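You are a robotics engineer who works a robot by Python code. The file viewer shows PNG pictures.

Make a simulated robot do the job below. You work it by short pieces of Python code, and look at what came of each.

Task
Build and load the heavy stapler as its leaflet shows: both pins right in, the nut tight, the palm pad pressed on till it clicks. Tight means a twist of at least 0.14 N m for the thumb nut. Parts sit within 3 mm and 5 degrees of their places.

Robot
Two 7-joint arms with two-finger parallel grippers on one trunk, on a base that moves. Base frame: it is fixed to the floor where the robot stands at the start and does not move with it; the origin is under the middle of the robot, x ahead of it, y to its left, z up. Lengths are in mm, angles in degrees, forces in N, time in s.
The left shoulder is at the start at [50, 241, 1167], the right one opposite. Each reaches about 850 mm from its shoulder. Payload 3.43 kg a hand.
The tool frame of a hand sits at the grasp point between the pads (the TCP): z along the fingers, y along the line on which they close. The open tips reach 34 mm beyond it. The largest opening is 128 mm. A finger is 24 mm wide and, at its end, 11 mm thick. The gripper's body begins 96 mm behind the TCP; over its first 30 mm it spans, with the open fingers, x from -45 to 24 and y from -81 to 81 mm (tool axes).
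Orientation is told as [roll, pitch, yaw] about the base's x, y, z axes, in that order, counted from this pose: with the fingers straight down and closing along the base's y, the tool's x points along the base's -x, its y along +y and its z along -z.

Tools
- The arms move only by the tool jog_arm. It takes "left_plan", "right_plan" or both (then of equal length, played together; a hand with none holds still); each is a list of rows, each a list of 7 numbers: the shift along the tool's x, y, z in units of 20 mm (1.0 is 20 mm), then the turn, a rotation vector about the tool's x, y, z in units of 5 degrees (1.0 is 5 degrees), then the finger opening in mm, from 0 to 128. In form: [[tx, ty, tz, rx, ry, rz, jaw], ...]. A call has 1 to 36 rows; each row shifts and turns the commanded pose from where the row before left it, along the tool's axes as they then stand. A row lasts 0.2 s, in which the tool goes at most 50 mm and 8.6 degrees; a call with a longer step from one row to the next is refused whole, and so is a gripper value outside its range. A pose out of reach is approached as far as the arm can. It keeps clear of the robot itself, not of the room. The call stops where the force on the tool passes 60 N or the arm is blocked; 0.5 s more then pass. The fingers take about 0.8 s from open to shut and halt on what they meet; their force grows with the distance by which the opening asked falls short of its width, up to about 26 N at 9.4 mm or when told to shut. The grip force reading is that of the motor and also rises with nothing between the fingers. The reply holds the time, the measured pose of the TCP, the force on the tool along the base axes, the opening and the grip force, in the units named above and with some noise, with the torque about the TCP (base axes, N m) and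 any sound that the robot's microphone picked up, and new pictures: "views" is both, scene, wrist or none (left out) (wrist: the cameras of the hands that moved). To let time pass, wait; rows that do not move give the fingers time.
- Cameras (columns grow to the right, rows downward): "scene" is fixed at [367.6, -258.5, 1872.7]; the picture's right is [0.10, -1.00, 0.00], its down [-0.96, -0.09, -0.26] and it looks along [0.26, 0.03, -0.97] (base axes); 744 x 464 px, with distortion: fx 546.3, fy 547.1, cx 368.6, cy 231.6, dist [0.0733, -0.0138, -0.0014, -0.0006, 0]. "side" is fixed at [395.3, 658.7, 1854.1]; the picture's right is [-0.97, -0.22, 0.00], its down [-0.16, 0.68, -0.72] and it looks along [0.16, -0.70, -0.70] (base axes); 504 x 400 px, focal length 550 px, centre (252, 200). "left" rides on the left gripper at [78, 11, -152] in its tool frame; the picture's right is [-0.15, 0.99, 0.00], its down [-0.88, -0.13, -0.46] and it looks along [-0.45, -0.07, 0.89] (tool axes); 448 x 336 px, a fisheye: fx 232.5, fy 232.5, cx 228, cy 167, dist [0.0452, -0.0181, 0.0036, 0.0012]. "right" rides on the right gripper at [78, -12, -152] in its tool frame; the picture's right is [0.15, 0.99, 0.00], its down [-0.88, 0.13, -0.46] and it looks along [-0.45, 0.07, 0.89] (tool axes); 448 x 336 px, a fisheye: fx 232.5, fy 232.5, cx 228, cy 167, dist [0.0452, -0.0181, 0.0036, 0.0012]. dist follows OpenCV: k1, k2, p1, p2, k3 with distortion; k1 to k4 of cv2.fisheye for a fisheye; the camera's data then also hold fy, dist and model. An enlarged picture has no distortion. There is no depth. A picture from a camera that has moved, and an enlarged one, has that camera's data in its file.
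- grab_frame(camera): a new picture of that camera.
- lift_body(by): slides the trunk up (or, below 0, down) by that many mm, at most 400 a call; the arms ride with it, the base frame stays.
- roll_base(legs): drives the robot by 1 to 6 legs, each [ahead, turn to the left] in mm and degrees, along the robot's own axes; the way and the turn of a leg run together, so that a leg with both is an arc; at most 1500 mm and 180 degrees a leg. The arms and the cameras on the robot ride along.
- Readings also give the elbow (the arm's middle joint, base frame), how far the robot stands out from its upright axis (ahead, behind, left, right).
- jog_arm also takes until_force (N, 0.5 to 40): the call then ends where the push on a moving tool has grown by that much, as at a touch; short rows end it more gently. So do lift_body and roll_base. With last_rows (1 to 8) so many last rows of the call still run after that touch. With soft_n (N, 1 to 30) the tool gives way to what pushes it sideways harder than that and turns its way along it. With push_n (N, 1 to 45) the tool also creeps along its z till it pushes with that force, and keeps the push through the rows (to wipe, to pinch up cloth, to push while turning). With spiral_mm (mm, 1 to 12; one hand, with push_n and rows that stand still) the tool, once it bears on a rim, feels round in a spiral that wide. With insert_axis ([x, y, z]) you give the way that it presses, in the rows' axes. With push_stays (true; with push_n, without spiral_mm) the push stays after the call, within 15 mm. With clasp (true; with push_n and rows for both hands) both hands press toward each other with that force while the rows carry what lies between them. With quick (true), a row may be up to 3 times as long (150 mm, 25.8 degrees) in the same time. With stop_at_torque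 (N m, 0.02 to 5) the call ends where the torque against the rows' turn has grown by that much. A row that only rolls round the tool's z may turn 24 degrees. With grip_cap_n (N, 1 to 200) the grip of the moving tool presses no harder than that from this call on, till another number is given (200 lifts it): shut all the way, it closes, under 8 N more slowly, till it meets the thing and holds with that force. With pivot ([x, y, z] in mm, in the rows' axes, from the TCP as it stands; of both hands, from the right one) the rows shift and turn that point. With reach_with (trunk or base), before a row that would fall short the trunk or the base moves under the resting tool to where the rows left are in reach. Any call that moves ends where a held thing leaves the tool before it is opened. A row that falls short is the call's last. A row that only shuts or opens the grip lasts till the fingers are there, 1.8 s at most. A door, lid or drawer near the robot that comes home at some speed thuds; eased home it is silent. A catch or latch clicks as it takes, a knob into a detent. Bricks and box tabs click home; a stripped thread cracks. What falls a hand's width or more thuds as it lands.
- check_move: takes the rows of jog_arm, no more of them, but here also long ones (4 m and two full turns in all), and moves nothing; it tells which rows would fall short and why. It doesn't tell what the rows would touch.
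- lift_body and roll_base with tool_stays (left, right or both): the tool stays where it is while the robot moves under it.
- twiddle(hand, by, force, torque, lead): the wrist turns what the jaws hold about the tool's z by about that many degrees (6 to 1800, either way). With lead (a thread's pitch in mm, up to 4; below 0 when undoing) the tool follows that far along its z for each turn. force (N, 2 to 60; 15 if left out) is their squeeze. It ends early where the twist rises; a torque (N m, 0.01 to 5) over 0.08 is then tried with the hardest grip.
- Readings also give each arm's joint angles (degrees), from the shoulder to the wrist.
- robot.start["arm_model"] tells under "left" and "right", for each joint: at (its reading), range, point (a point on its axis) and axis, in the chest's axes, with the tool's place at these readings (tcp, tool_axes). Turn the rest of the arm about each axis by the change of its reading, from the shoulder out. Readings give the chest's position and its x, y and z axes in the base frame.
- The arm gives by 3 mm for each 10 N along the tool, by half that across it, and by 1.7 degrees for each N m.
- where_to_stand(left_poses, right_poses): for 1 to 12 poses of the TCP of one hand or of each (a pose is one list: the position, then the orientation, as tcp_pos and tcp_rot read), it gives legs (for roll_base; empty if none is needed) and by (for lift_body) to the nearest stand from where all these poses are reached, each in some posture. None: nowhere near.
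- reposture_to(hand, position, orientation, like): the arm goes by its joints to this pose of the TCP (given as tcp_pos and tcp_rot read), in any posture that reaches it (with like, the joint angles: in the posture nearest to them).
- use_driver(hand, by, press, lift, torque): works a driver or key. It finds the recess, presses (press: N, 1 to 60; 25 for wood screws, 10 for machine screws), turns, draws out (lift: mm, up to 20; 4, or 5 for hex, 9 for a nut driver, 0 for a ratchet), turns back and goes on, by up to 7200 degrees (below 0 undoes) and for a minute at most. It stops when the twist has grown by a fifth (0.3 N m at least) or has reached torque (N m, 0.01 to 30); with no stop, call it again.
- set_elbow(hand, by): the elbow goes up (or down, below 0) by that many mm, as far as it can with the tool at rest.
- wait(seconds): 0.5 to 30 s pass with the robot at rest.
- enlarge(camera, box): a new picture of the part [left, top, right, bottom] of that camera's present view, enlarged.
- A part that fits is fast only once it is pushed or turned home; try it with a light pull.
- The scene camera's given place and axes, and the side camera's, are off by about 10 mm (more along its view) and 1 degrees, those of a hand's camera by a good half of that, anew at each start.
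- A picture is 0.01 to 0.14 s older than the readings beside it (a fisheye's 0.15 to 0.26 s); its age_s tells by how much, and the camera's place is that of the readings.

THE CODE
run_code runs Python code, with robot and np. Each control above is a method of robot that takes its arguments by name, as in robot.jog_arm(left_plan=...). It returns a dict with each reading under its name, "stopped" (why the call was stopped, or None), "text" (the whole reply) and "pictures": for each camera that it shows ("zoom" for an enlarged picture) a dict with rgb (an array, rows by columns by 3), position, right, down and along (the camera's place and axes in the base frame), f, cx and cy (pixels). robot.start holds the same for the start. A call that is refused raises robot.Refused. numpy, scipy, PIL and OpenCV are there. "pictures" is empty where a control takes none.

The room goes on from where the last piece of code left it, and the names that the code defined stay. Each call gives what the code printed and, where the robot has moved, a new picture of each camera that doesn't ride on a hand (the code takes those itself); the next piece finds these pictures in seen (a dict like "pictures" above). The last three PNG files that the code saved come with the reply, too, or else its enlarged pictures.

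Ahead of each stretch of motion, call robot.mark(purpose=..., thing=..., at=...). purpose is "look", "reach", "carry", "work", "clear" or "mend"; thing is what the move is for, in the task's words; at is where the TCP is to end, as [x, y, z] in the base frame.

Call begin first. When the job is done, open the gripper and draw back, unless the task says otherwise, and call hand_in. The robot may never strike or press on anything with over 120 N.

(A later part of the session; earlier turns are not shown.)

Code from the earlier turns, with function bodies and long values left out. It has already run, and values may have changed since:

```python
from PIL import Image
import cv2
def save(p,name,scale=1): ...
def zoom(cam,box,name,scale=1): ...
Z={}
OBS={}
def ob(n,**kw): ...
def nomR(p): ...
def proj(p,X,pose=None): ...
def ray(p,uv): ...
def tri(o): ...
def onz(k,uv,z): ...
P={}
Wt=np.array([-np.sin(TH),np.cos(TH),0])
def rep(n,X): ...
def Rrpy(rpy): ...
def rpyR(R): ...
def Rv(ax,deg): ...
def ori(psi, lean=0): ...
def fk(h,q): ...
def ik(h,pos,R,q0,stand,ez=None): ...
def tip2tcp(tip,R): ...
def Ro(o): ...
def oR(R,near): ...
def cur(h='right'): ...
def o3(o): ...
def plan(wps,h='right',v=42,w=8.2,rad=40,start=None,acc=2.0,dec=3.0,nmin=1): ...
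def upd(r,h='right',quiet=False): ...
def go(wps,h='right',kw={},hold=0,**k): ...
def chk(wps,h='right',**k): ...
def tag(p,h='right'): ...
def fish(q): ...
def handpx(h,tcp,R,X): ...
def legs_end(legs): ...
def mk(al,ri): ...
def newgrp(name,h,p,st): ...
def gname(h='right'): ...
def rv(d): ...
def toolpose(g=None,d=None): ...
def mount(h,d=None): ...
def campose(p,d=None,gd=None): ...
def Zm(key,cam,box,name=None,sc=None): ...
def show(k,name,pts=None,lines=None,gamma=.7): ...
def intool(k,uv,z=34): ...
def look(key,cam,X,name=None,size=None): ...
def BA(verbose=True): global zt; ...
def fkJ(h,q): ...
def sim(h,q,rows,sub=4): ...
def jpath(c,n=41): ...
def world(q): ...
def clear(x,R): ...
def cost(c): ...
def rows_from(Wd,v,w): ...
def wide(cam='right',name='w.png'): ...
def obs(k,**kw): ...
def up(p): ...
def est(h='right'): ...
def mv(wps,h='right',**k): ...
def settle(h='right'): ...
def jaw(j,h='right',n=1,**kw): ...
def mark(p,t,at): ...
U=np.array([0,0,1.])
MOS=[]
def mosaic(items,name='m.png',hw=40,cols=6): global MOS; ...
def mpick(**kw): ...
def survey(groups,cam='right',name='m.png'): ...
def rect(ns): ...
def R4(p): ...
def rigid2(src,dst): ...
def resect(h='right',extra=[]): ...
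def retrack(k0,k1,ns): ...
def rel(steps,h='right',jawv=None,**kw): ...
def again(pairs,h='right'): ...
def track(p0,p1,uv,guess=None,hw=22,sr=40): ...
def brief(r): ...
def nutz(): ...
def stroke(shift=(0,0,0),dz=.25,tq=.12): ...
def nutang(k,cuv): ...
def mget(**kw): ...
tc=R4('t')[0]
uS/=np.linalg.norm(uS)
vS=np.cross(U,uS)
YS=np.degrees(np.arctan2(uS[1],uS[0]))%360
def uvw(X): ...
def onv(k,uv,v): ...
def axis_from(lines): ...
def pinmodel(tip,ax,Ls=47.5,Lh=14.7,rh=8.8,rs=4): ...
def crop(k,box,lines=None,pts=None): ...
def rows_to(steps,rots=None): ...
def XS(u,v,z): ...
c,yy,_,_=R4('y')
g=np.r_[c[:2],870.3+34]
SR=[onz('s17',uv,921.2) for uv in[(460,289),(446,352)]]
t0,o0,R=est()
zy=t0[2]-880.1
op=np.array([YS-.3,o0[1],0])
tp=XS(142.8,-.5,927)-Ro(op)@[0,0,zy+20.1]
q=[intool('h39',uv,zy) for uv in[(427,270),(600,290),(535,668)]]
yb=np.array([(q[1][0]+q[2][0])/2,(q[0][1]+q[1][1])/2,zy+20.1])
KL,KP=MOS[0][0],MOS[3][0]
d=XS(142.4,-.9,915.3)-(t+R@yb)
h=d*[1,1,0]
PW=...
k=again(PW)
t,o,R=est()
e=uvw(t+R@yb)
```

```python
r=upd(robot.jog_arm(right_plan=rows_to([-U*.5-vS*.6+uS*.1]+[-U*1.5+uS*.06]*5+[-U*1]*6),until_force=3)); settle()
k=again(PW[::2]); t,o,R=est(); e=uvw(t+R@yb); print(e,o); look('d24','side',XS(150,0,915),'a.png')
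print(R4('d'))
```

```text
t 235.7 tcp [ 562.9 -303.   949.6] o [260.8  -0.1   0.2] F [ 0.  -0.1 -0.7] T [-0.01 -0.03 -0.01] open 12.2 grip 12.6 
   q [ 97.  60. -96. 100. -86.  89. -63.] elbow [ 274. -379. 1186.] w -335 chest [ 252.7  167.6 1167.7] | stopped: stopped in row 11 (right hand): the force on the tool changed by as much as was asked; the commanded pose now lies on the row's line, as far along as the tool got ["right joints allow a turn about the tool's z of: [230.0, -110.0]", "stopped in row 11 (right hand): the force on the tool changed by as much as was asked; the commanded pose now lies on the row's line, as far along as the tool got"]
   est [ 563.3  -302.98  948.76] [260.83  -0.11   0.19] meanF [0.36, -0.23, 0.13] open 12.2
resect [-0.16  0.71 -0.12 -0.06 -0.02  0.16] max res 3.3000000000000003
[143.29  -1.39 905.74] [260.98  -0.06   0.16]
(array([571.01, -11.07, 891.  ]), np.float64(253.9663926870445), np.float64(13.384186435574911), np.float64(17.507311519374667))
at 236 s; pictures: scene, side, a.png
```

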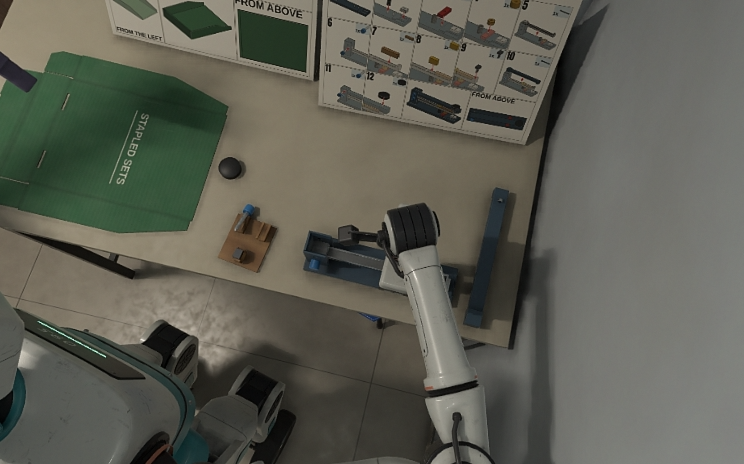

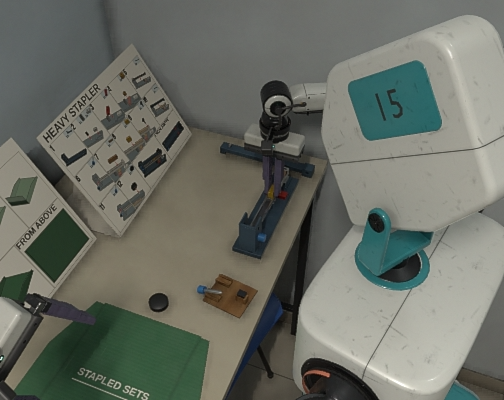

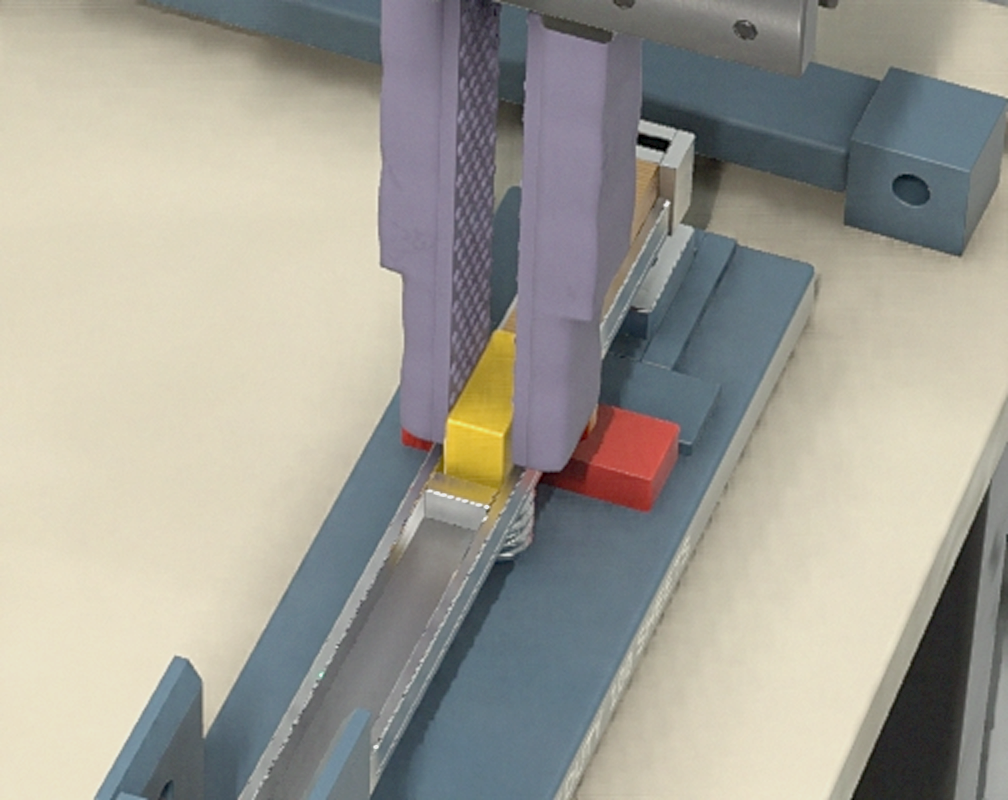

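```python
print('holder top',tri(dict(s1=(426,620),d1=(1054,574),l1=(404,175))),'head bottom',[ (lambda C,d:(C+d*((P['dD']-C)[:2]@d[:2])/(d[:2]@d[:2])))(*ray(Z['d1'],(990,628)))])
t0,o0,_=est(); c,yd,_,_=R4('d'); g=np.r_[c[:2],885+34]
mark('clear','yellow pusher',t0+U*40); jaw(24)
mark('reach','driver blade',g)
mv([(np.r_[t0[:2],1018],o0,26,35),(np.r_[g[:2],1010],yd,31,50),(g+U*16,yd,31)],dec=4); settle(); print(g+U*16)
look('h41','right',c,None); show('h41','a.png',[P['d'+x] for x in 'ABCD'])
look('s18','scene',XS(180,0,915),'b.png'); look('d25','side',tc+uS*180-U*45)
```

```text
holder top [557.48 -14.89 882.34] head bottom [array([564.65,  -2.16, 884.09])]
t 236.9 tcp [ 562.8 -303.   949.6] o [260.8  -0.1   0.2] F [ 0.2  1.  -0.8] T [0.01 0.02 0.01] open 24.1 grip 0.1 
   q [ 97.  60. -96. 100. -86.  89. -63.] elbow [ 274. -379. 1186.] w -335 chest [ 252.8  167.6 1167.7] | stopped: None ['left_mean force: [-0.26, -0.33, 0.21]', 'right_mean force: [-0.14, -0.04, 0.38]', "right joints allow a turn about the tool's z of: [230.0, -110.0]"]
t 239.9 tcp [572.5 -11.4 935.6] o [253.9  -0.3  -0. ] F [-0.6  0.6 -1.3] T [ 0.01  0.01 -0.01] open 30.2 grip 0.0 
   q [ 97.  24. -97. 114. -85.  83.  -6.] elbow [ 438. -280. 1204.] w -214 chest [ 253.6  168.4 1168.9] | stopped: None ["right joints allow a turn about the tool's z of: [180.0, -160.0]"]
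   est [573.06 -11.46 935.98] [253.93  -0.33  -0.02] meanF [0.22, 0.36, 0.27] open 30.2
[571.01 -11.07 935.  ]
at 240 s; pictures: scene, side, a.png, b.png
```

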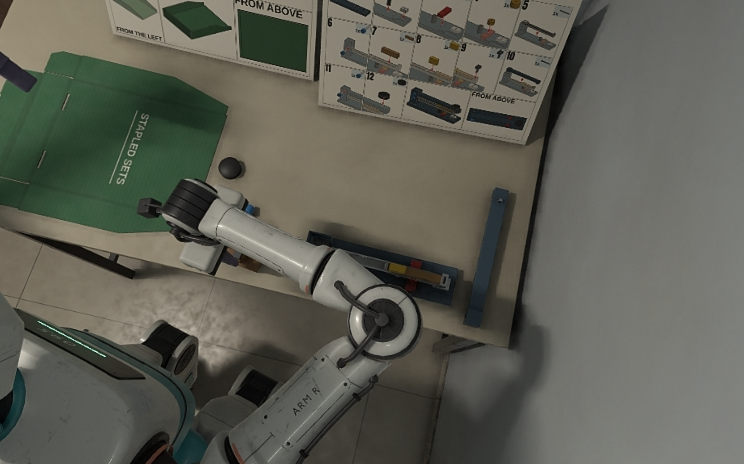

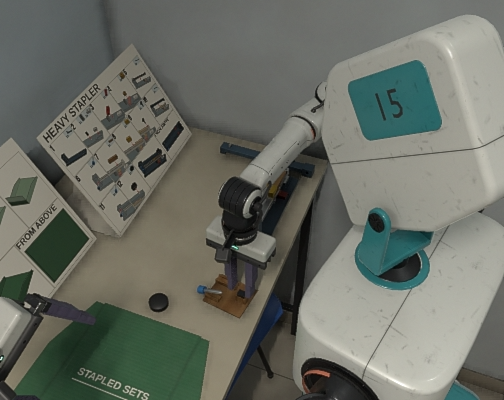

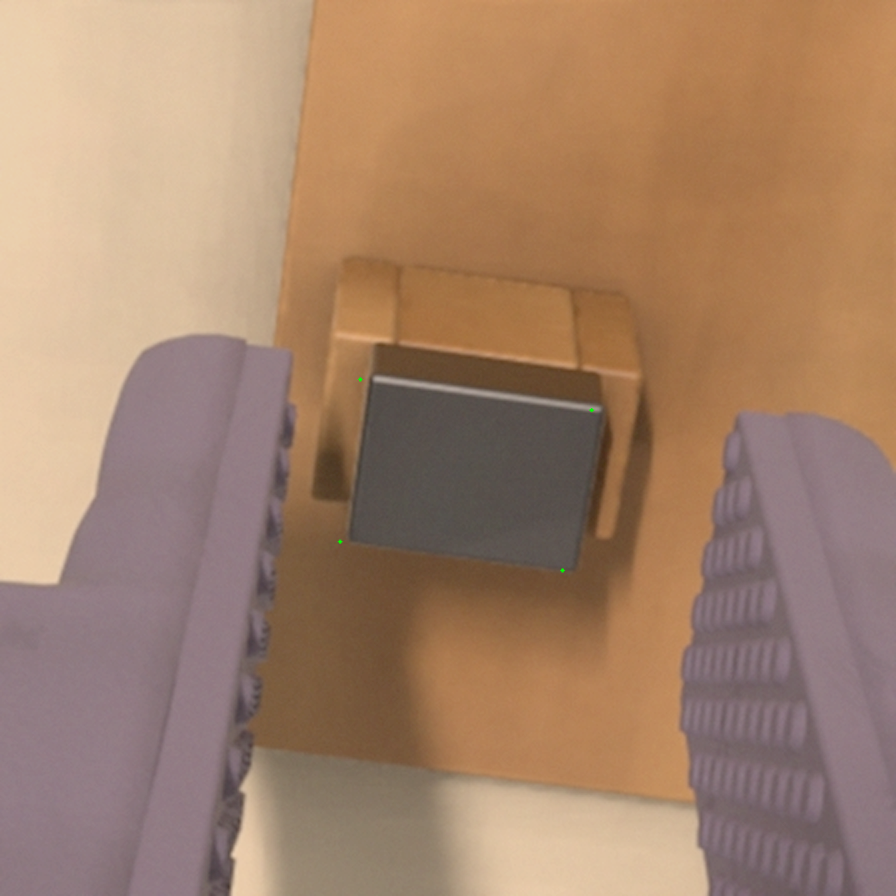

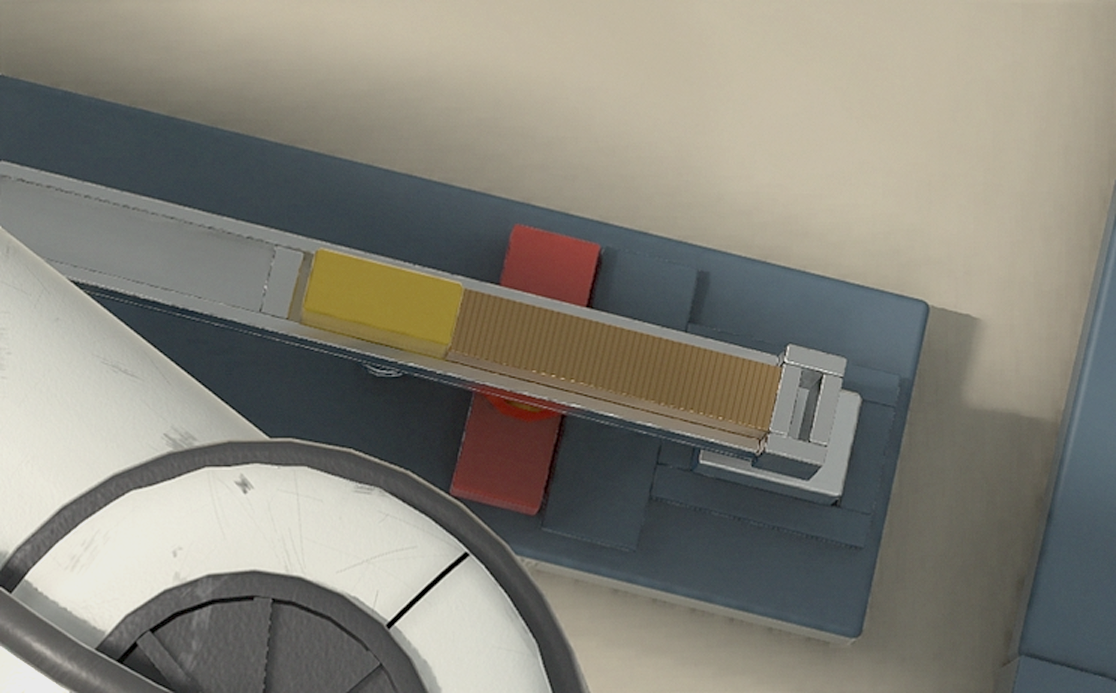

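```python
obs('h41',dA=(602,409),dB=(575,572),dC=(350,541),dD=(372,377)); resect(); t,o,R=est(); print(t-g)
sh=np.mean([np.array(track(Z['s16'],Z['s18'],uv,hw=14,sr=8)[0])-uv for uv in[(814,366),(799,436)]],0); print(sh)
for x in 'ABCD': P['O'+x]=onz('s18',np.array(OBS['N'+x]['s16'])+sh,921.8); OBS['O'+x]={}
SL=R4('O')[0]; print(uvw(SL),[uvw(onz('s18',np.array(uv)+sh,921.8)) for uv in[(803,364),(825,369),(809,438),(788,433)]])
r=mv([(g+U*9,o*.5+.5*o3(yd),30.2,4),(g+U*.3,o*.5+.5*o3(yd),30.2)],v=5); jaw(0,grip_cap_n=13); settle()
look('h42','right',c,'a.png'); t0,o0,R=est(); zd=t0[2]-891
op=np.array([YS-.3,o0[1],0]); tp=SL+U*(18+8+7+zd)
mark('carry','driver blade',SL+U*(8+zd))
mv([(t0+U*28,None,None)],v=7,dec=1,kw=dict(until_force=4))
```

```text
resect [-0.85 -0.05 -0.27  0.01  0.01  0.01] max res 2.0999999999999996
[ 1.21 -0.45 16.71]
[0.31 2.41]
[228.9   -1.24 921.8 ] [array([227.18,   6.  , 921.8 ]), array([231.56,   6.07, 921.8 ]), array([231.31,  -8.03, 921.8 ]), array([227.13,  -8.06, 921.8 ])]
t 242.0 tcp [570.7 -11.6 919.7] o [253.9   0.1  -0.1] F [0.  0.1 0. ] T [ 0.03 -0.01 -0.01] open 30.2 grip 0.0 
   q [ 96.  23. -99. 114. -88.  82.  -6.] elbow [ 440. -279. 1196.] w -213 chest [ 253.6  168.4 1168.9] | stopped: None ["right joints allow a turn about the tool's z of: [180.0, -160.0]"]
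t 243.2 tcp [570.7 -11.5 919.5] o [253.9   0.1  -0.1] F [ 0.  -0.8  0.4] T [ 0.01 -0.03  0.  ] open 17.3 grip 12.0 
   q [ 96.  23. -99. 114. -88.  82.  -6.] elbow [ 440. -279. 1196.] w -213 chest [ 253.6  168.4 1168.9] | stopped: None ['left_mean force: [-0.12, -0.14, -0.06]', 'right_mean force: [0.21, 0.1, 0.09]', "right joints allow a turn about the tool's z of: [180.0, -160.0]"]
   est [570.95 -11.18 919.03] [253.89   0.16  -0.14] meanF [0.25, 0.17, 0.08] open 17.3
t 245.4 tcp [570.1 -11.7 947.7] o [253.9   0.1  -0.2] F [-1.   0.3 -0.1] T [-0.01  0.   -0.02] open 17.3 grip 11.9 
   q [ 98.  23. -96. 114. -84.  85.  -6.] elbow [ 439. -277. 1211.] w -211 chest [ 253.6  168.4 1168.9] | stopped: None ["right joints allow a turn about the tool's z of: [180.0, -160.0]"]
at 245 s; pictures: scene, side, a.png
```

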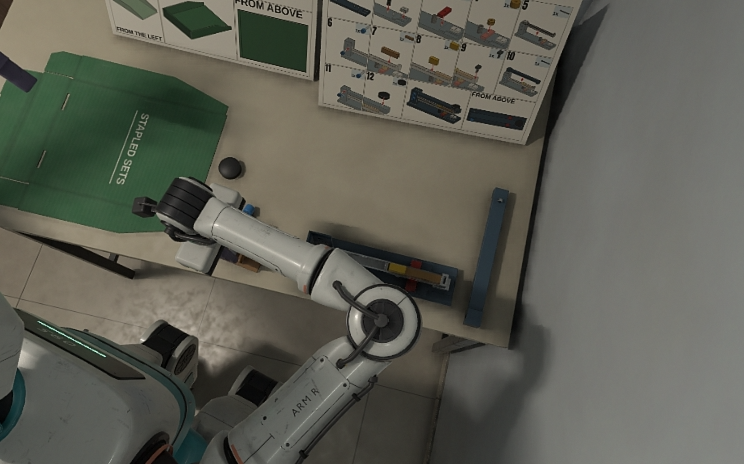

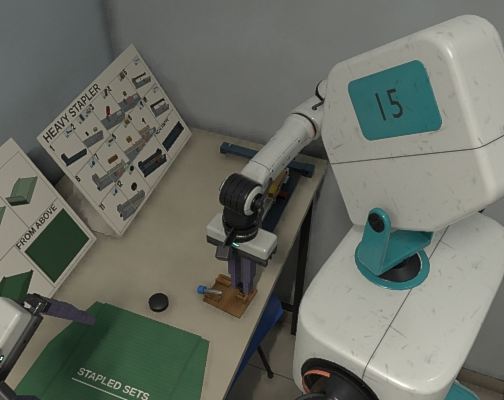

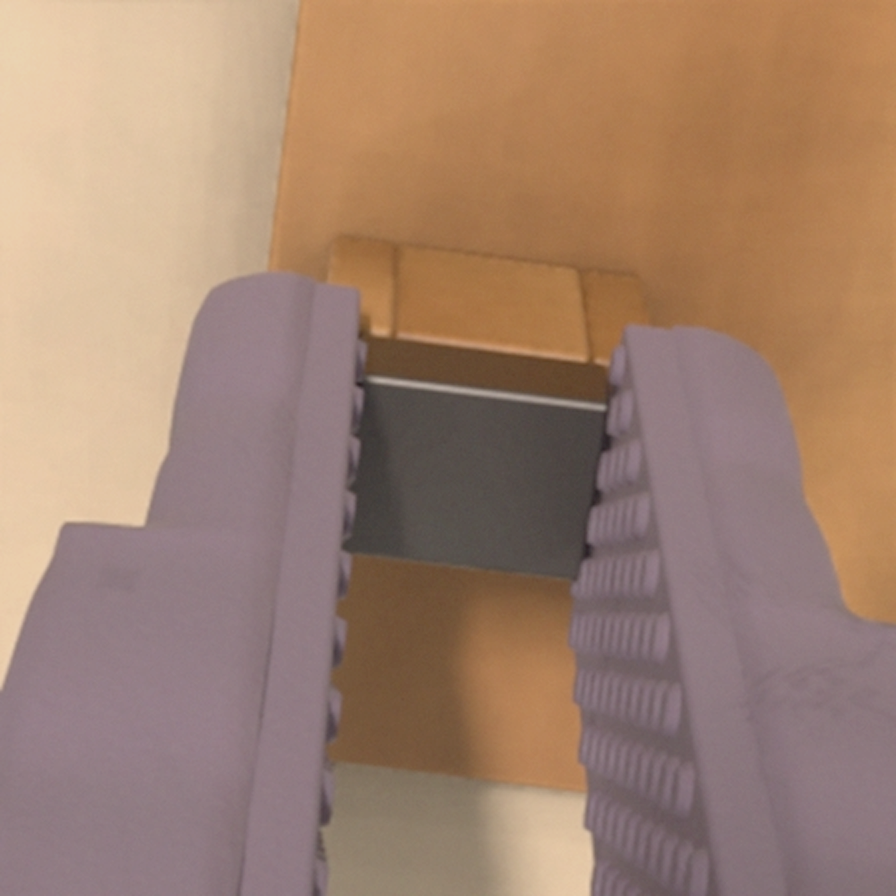

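```python
t1=est()[0]
mv([(np.r_[(t1*.85+tp*.15)[:2],1038],None,None,45),(np.r_[(t1*.1+tp*.9)[:2],1032],op,None,50),(tp+U*14,op,None,10),(tp,op,None)],dec=5); settle(); print(tp)
look('h43','right',SL-uS*15,'a.png',120); look('d26','side',SL+U*8); look('l6','left',SL+U*10)
Image.fromarray(np.hstack([cv2.resize(x,None,fx=2,fy=2,interpolation=cv2.INTER_CUBIC) for x in (crop('d26',[380,230,640,550]),crop('l6',[280,290,600,610]))])).save('b.png')
```

```text
t 248.9 tcp [ 550.3 -385.8  981.5] o [260.8   0.2  -0. ] F [ 0.  -0.3 -0.5] T [ 0.02 -0.02  0.02] open 17.3 grip 12.0 
   q [ 99.  64. -93.  89. -86.  95. -78.] elbow [ 250. -382. 1192.] w -341 chest [ 253.6  168.4 1168.7] | stopped: None ["right joints allow a turn about the tool's z of: [250.0, -90.0]"]
   est [ 550.39 -384.91  981.87] [260.82   0.18  -0.  ] meanF [0.02, -0.1, -0.28] open 17.3
[ 549.98 -385.86  982.83]
at 249 s; pictures: scene, side, a.png, b.png
```

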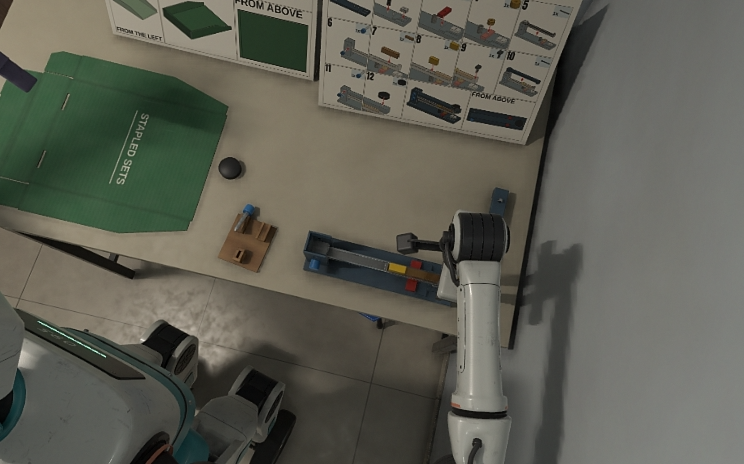

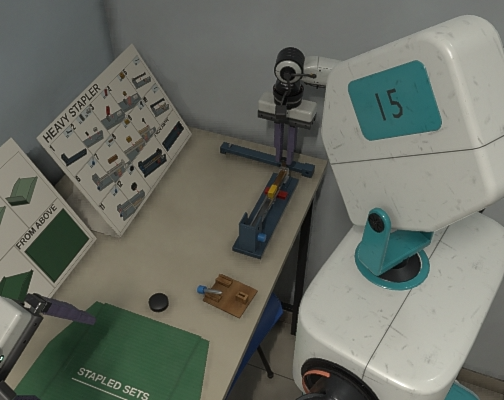

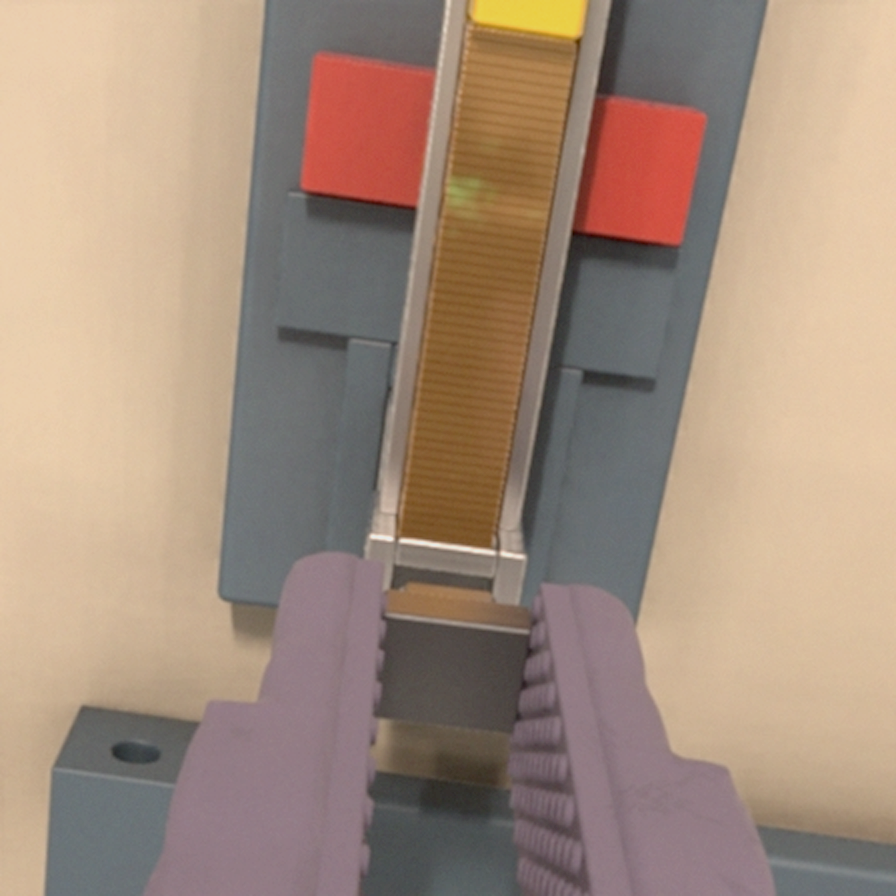

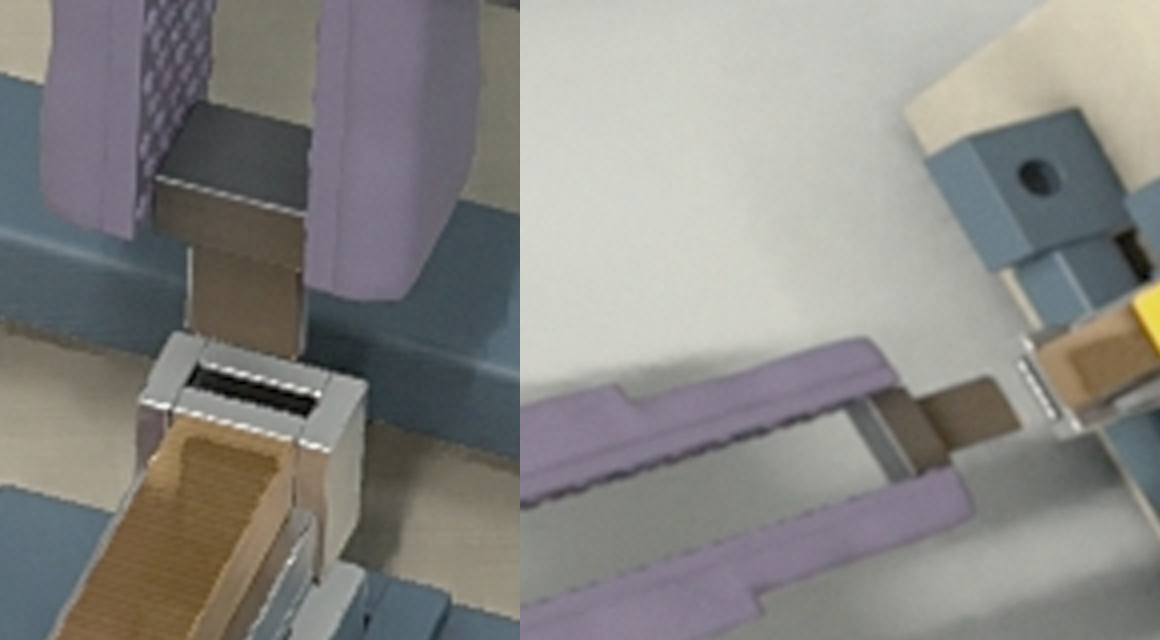

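```python
q=[intool('h42',uv,zd) for uv in[(366,378),(607,406),(578,580)]]; print(q,[intool('h43',uv,zd) for uv in[(386,616),(529,632),(512,731)]])
db=np.array([(q[1][0]+q[2][0])/2,(q[0][1]+q[1][1])/2,zd+25])
obs('h43',lH=(136,751),lDb=(82,707),lD=(54,767),plC=(277,325),plB=(656,378),plD=(289,192),OA=(526,558),OD=(370,537)); resect(); t,o,R=est(); print(uvw(t+R@db),o)
print(uvw(tri(dict(h43=(491,591),d26=(476,396.5)))),uvw(tri(dict(h43=(407,582),d26=(528.5,410)))),[uvw(onz('h43',uv,921.8)) for uv in[(396,564),(493,576)]])
```

```text
[array([ 7.55, -8.37, 28.03]), array([ 7.84,  8.48, 28.03]), array([-5.71,  8.67, 28.03])] [array([ 7.32, -8.5 , 28.03]), array([ 7.7 ,  8.41, 28.03]), array([-5.35,  8.54, 28.03])]
resect [ 0.4  -0.66  0.49 -0.09 -0.02  0.04] max res 4.050000000000001
[227.66  -0.39 929.34] [260.86   0.27  -0.04]
[225.49   4.88 930.49] [226.08  -6.45 929.87] [array([226.65,  -7.79, 921.8 ]), array([226.56,   5.6 , 921.8 ])]
at 249 s; pictures: none, as the robot has not moved
```

```python
db=db+[.2,-.15,0]
d=XS(229.0,-1.15,924.2)-(t+R@db); h=d*[1,1,0]
r=upd(robot.jog_arm(right_plan=rows_to([h/2+U*d[2]*.3,h/2+U*d[2]*.4,U*d[2]*.3]),until_force=3)); settle()
PO=[('h43',SL-uS*15,120,'lH lDb lD plC plB OA OD')]
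k=again(PO); t,o,R=est(); e=uvw(t+R@db); print(e,o); look('d27','side',SL+U*8)
Image.fromarray(np.hstack([cv2.resize(x,None,fx=2,fy=2,interpolation=cv2.INTER_CUBIC) for x in (crop('d27',[380,230,640,550]),crop(k,[320,440,600,760]))])).save('b.png')
```

```text
t 250.4 tcp [ 549.  -385.9  976.8] o [260.8   0.2  -0. ] F [0.  0.  0.2] T [ 0.    0.02 -0.02] open 17.3 grip 11.7 
   q [ 98.  64. -93.  89. -87.  94. -78.] elbow [ 247. -381. 1188.] w -341 chest [ 253.6  168.4 1168.7] | stopped: None ["right joints allow a turn about the tool's z of: [250.0, -90.0]"]
   est [ 549.64 -385.78  976.71] [260.81   0.24  -0.02] meanF [0.35, 0.11, -0.56] open 17.3
resect [-0.86 -0.14  0.06 -0.06 -0.02  0.05] max res 4.050000000000001
[228.14  -2.47 923.74] [260.86   0.29  -0.05]
at 251 s; pictures: scene, side, b.png
```

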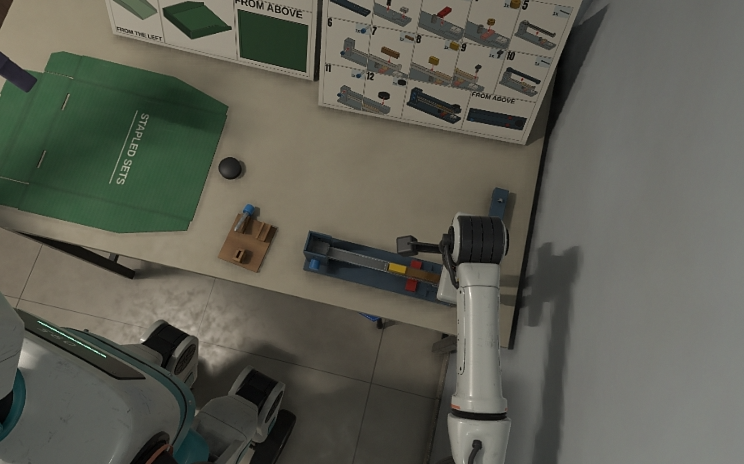

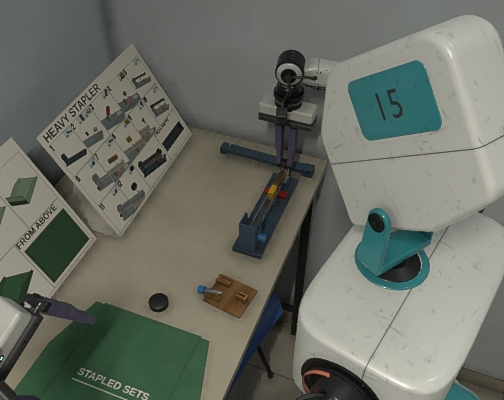

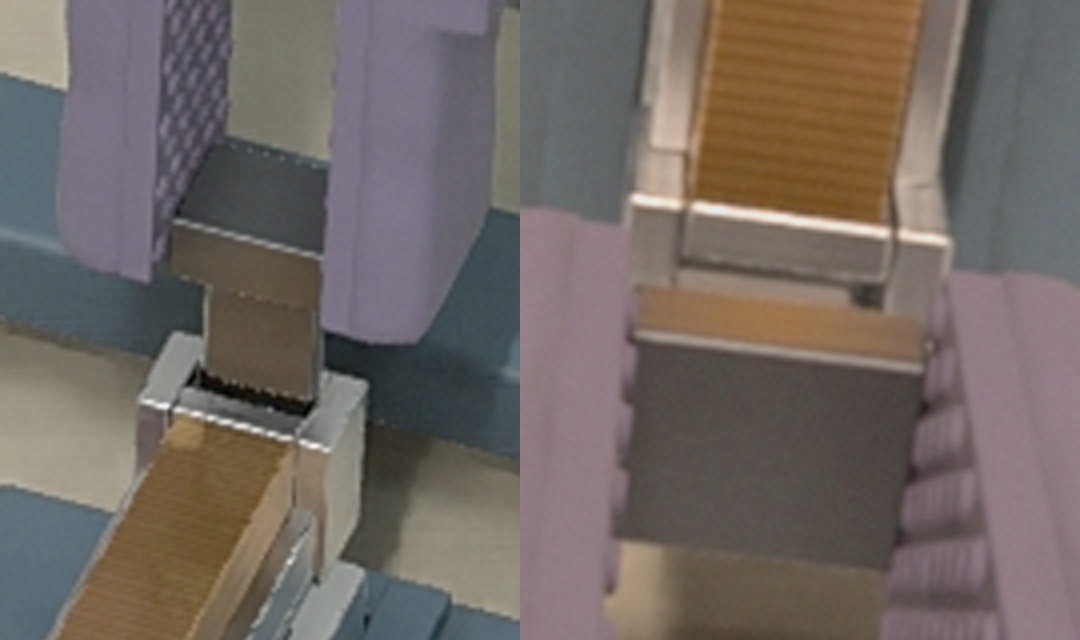

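```python
r=upd(robot.jog_arm(right_plan=rows_to([uS*.35+vS*.5]*2))); settle()
k=again(PO); t,o,R=est(); e=uvw(t+R@db); print(e,o)
if abs(e[0]-229)<.55 and abs(e[1]+1.15)<.65:
    r=upd(robot.jog_arm(right_plan=rows_to([-U*1.2]*4+[-U*2.2]*5+[-U*1]*7),until_force=2.5)); settle()
    k=again([('h43',SL-uS*15,120,'lH lDb lD plC plB')]); t,o,R=est(); e=uvw(t+R@db); print(e,o)
look('d28','side',SL+U*8)
Image.fromarray(np.hstack([cv2.resize(x,None,fx=2,fy=2,interpolation=cv2.INTER_CUBIC) for x in (crop('d28',[380,230,640,550]),crop(k,[320,440,600,760]))])).save('b.png')
```

```text
t 251.8 tcp [ 549.1 -386.3  976.9] o [260.8   0.2  -0. ] F [-1.   1.4  0.2] T [ 0.   -0.01 -0.05] open 17.3 grip 11.6 
   q [ 98.  64. -93.  89. -87.  94. -78.] elbow [ 253. -380. 1191.] w -340 chest [ 253.6  168.3 1168.7] | stopped: None ["right joints allow a turn about the tool's z of: [250.0, -90.0]"]
   est [ 549.28 -386.09  977.37] [260.82   0.17   0.  ] meanF [-0.22, -0.22, -0.1] open 17.3
resect [ 0.3  -0.27 -0.13 -0.06 -0.04  0.07] max res 3.5999999999999996
[228.4  -1.6 924.2] [260.88   0.23  -0.05]
at 252 s; pictures: scene, side, b.png
```

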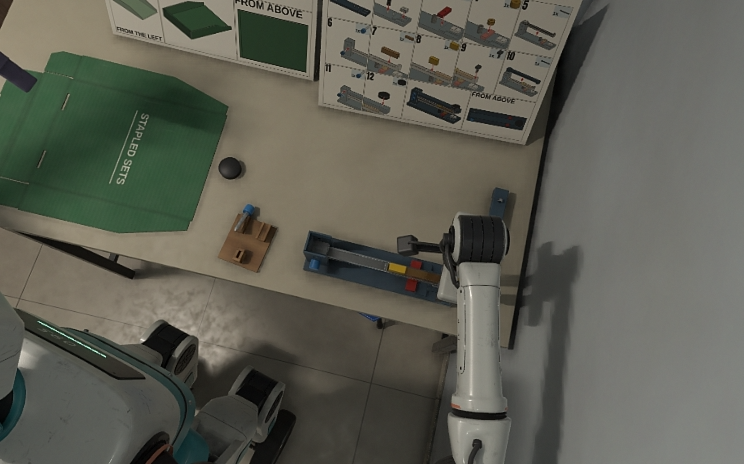

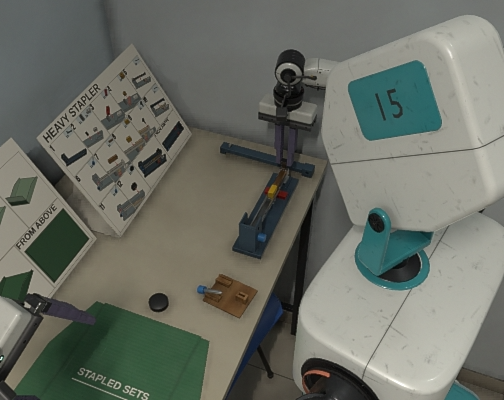

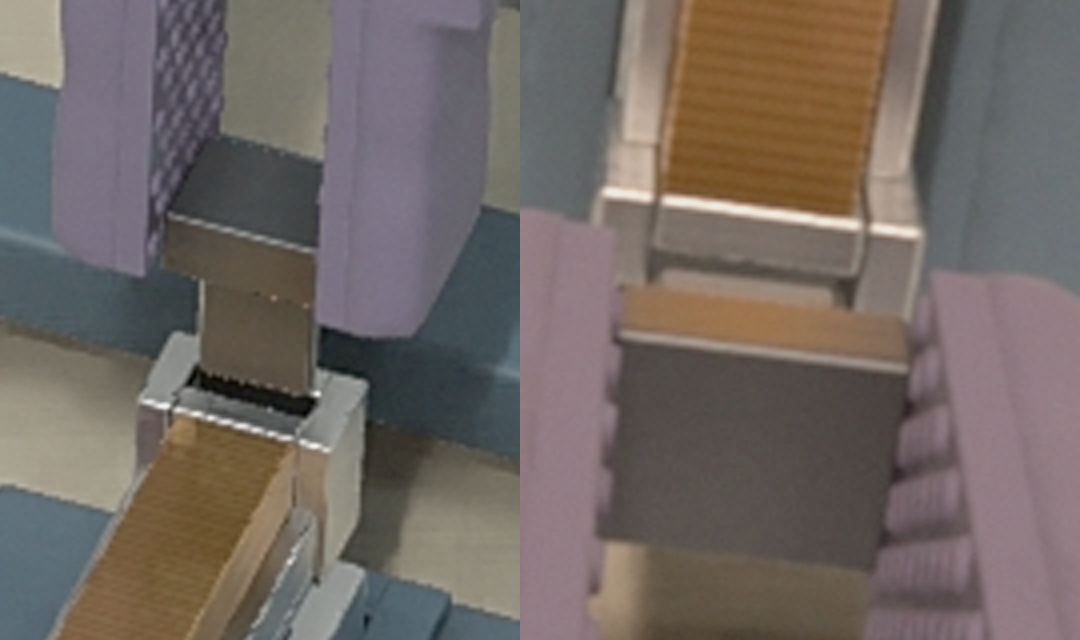

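```python
r=upd(robot.jog_arm(right_plan=rows_to([uS*.9+vS*.7-U*.4]+[-U*1.2]*4+[-U*2.2+vS*.2]*5+[-U*1]*7),until_force=2.5)); settle()
k=again([('h43',SL-uS*15,120,'lH lDb lD plC plB')]); t,o,R=est(); e=uvw(t+R@db); print(e,o)
look('d28','side',SL+U*8)
Image.fromarray(np.hstack([cv2.resize(x,None,fx=2,fy=2,interpolation=cv2.INTER_CUBIC) for x in (crop('d28',[380,230,640,550]),crop(k,[320,380,600,700]))])).save('b.png')
```

```text
t 256.2 tcp [ 549.9 -388.   957.4] o [260.8   0.2  -0. ] F [-0.2  0.1  0.6] T [-0.01  0.02 -0.01] open 17.3 grip 11.7 
   q [ 96.  64. -94.  89. -88.  92. -78.] elbow [ 252. -380. 1182.] w -339 chest [ 253.5  168.5 1168.7] | stopped: stopped in row 17 (right hand): the force on the tool changed by as much as was asked; the commanded pose now lies on the row's line, as far along as the tool got ["right joints allow a turn about the tool's z of: [250.0, -90.0]", "stopped in row 17 (right hand): the force on the tool changed by as much as was asked; the commanded pose now lies on the row's line, as far along as the tool got"]
   est [ 550.54 -388.19  957.54] [260.83   0.2   -0.04] meanF [0.02, -0.24, 1.46] open 17.3
resect [ 0.61 -0.    0.44  0.   -0.01  0.05] max res 14.100000000000001
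[229.94   0.23 904.95] [260.89   0.2   -0.05]
at 257 s; pictures: scene, side, b.png
```

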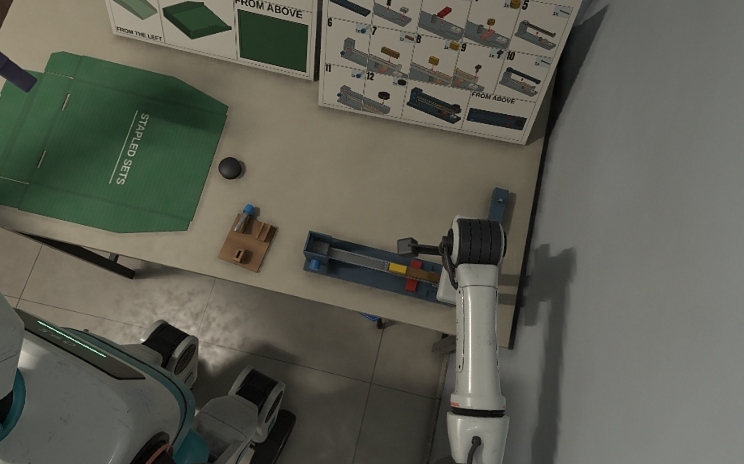

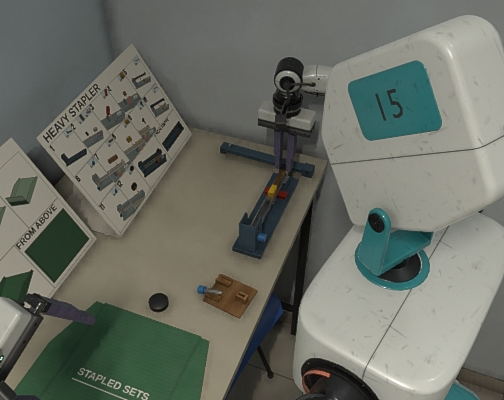

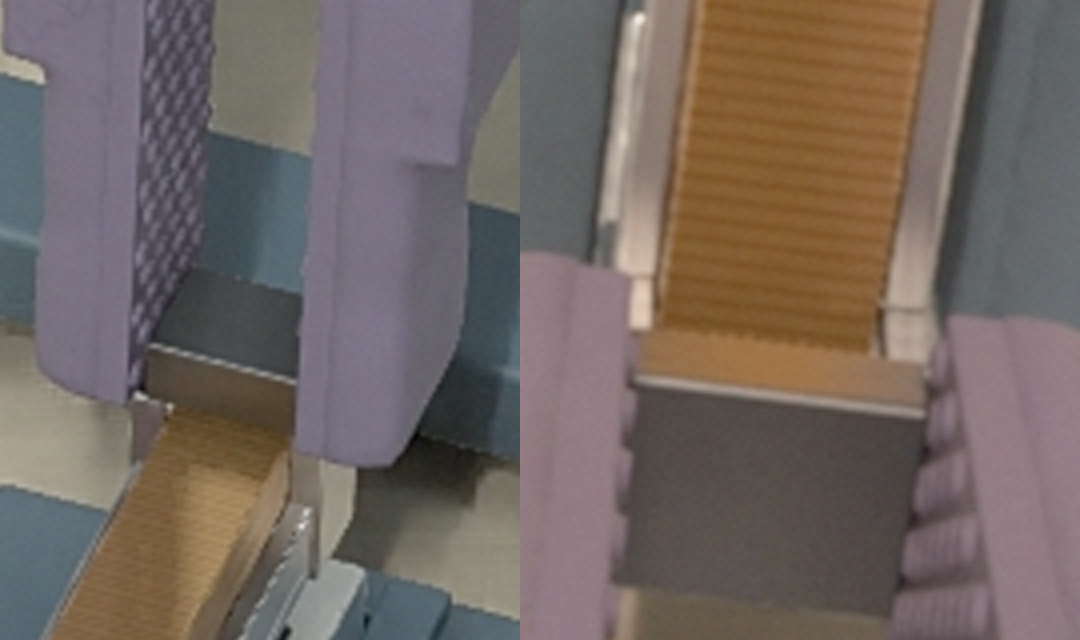

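```python
def wz(lines):
    A=[];b=[]
    for k,uv in lines:
        C,d=ray(Z[k],uv); n=np.array([d[2],-(d@Wt)]); n/=np.linalg.norm(n); A.append(n); b.append(n@[C@Wt,C[2]])
    return np.linalg.lstsq(np.array(A),np.array(b),rcond=None)[:2]
print('wall/baseboard top',wz([('t2',(95,120)),('t2',(178,560)),('t6',(975,380)),('t6',(915,693)),('t4',(58,402)),('t4',(240,466))]))
print('body corner',[intool('h29',(0,0))[:0]],[ (lambda g:(lambda C,d:C+d*(-96-C[2])/d[2])(g[1].T@(ray(Z['s11'],uv)[0]-g[0]),g[1].T@ray(Z['s11'],uv)[1]))(toolpose(Z['h29']['grp'])) for uv in[(664,582),(940,650)]])
lc=R4('l')[0]; ld=P['peg']-lc; ld[2]=0; LL=np.linalg.norm(ld); ld/=LL; yl=np.degrees(np.arctan2(ld[1],ld[0])); ln=np.cross(U,ld)
lh=P['lH']-ln*((P['lH']-lc)@ln); print(lc,lh,LL,yl,P['peg'])
for nm,o_ in (('nose top left',dict(s6=(571,400),d6=(577,462),r3=(627,539))),('nose top right',dict(s6=(706,432),d6=(633,384),r3=(471,499))),('foot rear bottom',dict(s6=(528,508),d6=(648,563)))):
    X=tri(o_); print(nm,(X-lh)@ld,(X-lh)@ln,X[2])
```

```text
wall/baseboard top (array([-459.39,   63.76]), array([24.2]))
body corner [array([], dtype=float64)] [array([ 22.64, -64.77, -96.  ]), array([-22.55, -64.55, -96.  ])]
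[ 493.92 -447.68  884.89] [ 493.05 -447.52  875.73] 228.2904271176674 -10.285814403327008 [ 718.54 -488.44  889.12]
nose top left 254.09262256029942 13.636725883264505 881.1481940673318
nose top right 254.74218549185727 -12.794980700708344 880.4941154270388
foot rear bottom 239.50185962379277 13.468034298980337 860.1755455250801
at 257 s; pictures: none, as the robot has not moved
```

```python
t0,o0,_=est(); g=np.r_[(lh+ld*116)[:2],866+34]; og=np.array([yl+180,0,0])
wp=[(t0+U*35,o0-[4,0,0],30,15),(g+U*80+ln*45,og+[6,0,0],40,25),(g+U*45+ln*3,og,40,15),(g+U*24,og,40)]
def minclear(wp,**k):
    rows,_=plan(wp,start=est()[:2],**k); x,_,R=est(); m=[]
    for r in rows: x=x+R@np.array(r[:3])*20; R=R@rv(np.array(r[3:6])*5); m.append(round(clear(x,R)[0]+4))
    return m
print(minclear(wp)); txt=chk(wp+[(g,og,40)]); print(txt)
if txt[0].startswith('every'):
    mark('clear','driver blade',t0+U*35); jaw(28)
    mark('reach','lever',g); r=mv(wp,v=30,dec=4); settle(); print(g+U*24)
    look('h44','right',g-U*20,'a.png',110); survey(['peg','lA lB lC lD'])
```

```text
[95, 95, 91, 82, 74, 67, 62, 59, 56, 55, 53, 48, 26, 17, 17]
('every row is in reach', 16)
t 257.4 tcp [ 549.9 -387.9  957.4] o [260.8   0.2  -0. ] F [-0.9 -1.   0.2] T [-0.03  0.    0.  ] open 28.3 grip 0.1 
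   q [ 96.  64. -94.  89. -88.  92. -78.] elbow [ 249. -381. 1184.] w -341 chest [ 253.6  168.4 1168.7] | stopped: None ['left_mean force: [0.09, -0.2, -0.01]', 'right_mean force: [-0.01, -0.25, 0.28]', "right joints allow a turn about the tool's z of: [250.0, -90.0]"]
t 260.9 tcp [ 607.3 -468.2  922.5] o [169.7   0.1  -0.1] F [ 0.2 -0.4  0.5] T [ 0.02  0.01 -0.04] open 39.1 grip 0.1 
   q [ 91.  49. -94.  54. -87.  88.  -7.] elbow [ 328. -360. 1171.] w -309 chest [ 253.6  168.4 1168.8] | stopped: None ["right joints allow a turn about the tool's z of: [180.0, -160.0]"]
   est [ 608.33 -469.91  923.06] [169.73   0.15  -0.09] meanF [-0.07, 0.02, 0.02] open 39.1
[ 607.18 -468.23  924.  ]
at 261 s; pictures: scene, side, a.png, m.png
```

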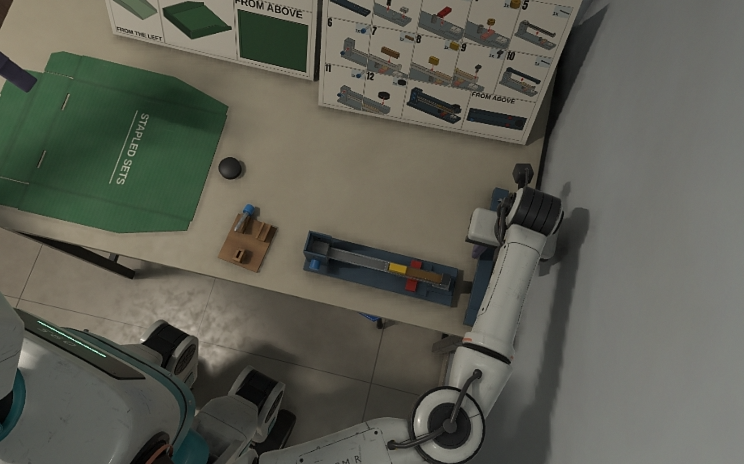

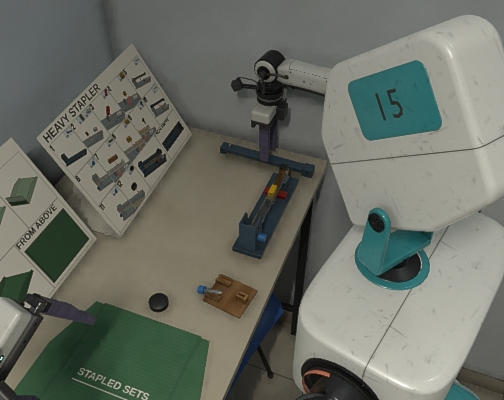

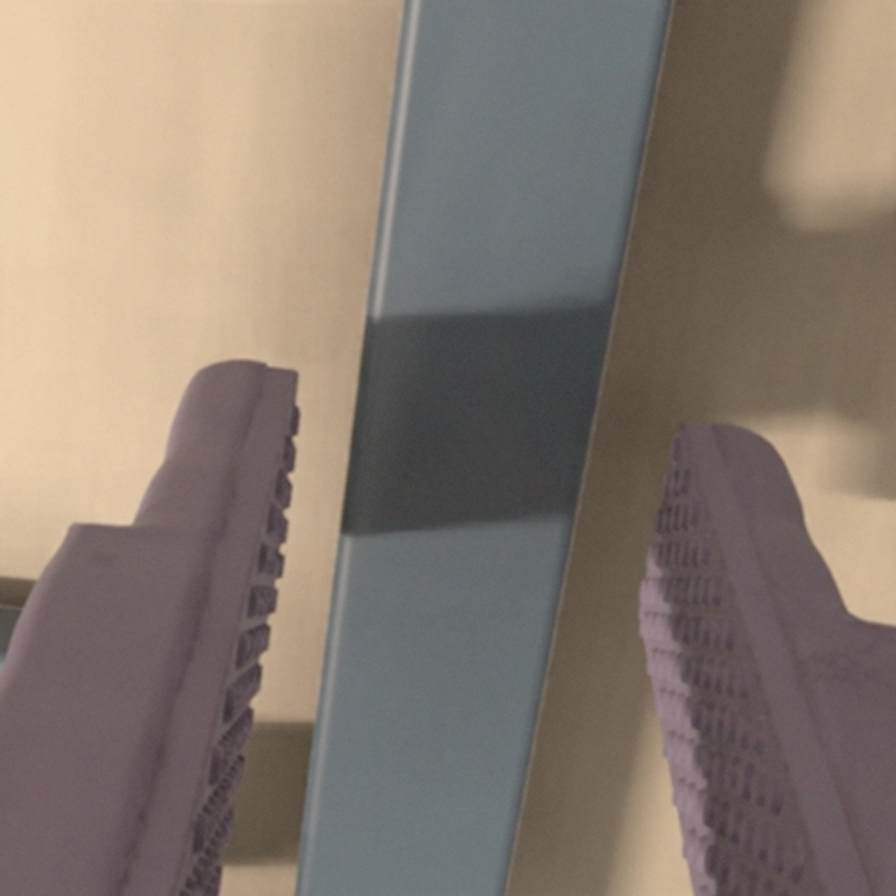

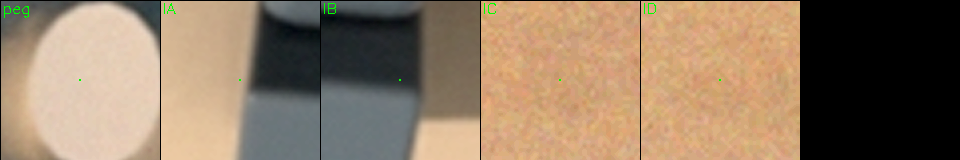

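```python
mpick(peg=(96,83),lA=(249,91),lB=(417,95)); KPG,KLB=MOS[0][0],MOS[1][0]; resect(); t,o,R=est(); print(t-g)
r=mv([(g,o*.5+.5*og,39.1)],v=8); jaw(0,grip_cap_n=200); settle()
survey(['peg','lA lB lC lD']); MOS=MOS[:3]; mosaic([(k,n) for k,n,_,_ in MOS])
```

```text
resect [ 0.21  0.59 -0.62  0.01 -0.02 -0.03] max res 2.0999999999999996
[ 1.36 -1.08 22.44]
t 262.9 tcp [ 606.5 -468.4  901.3] o [169.7   0.1  -0.1] F [ 0.4 -0.1 -0.2] T [0.03 0.01 0.01] open 39.1 grip 0.1 
   q [ 89.  50. -94.  55. -88.  85.  -7.] elbow [ 328. -362. 1162.] w -311 chest [ 253.6  168.4 1168.8] | stopped: None ["right joints allow a turn about the tool's z of: [180.0, -160.0]"]
t 263.7 tcp [ 605.7 -466.7  900.1] o [169.7   0.1  -0.2] F [ 0.2  0.3 -0.2] T [-0.05 -0.03  0.01] open 26.7 grip 26.2 
   q [ 89.  50. -94.  55. -88.  85.  -6.] elbow [ 328. -362. 1162.] w -311 chest [ 253.6  168.4 1168.8] | stopped: None ['left_mean force: [-0.05, -0.21, 0.19]', 'right_mean force: [0.05, -0.3, -0.06]', "right joints allow a turn about the tool's z of: [180.0, -160.0]"]
   est [ 605.55 -466.57  900.67] [169.74   0.08  -0.16] meanF [-0.2, 0.23, 0.25] open 26.8
at 264 s; pictures: scene, side, m.png
```

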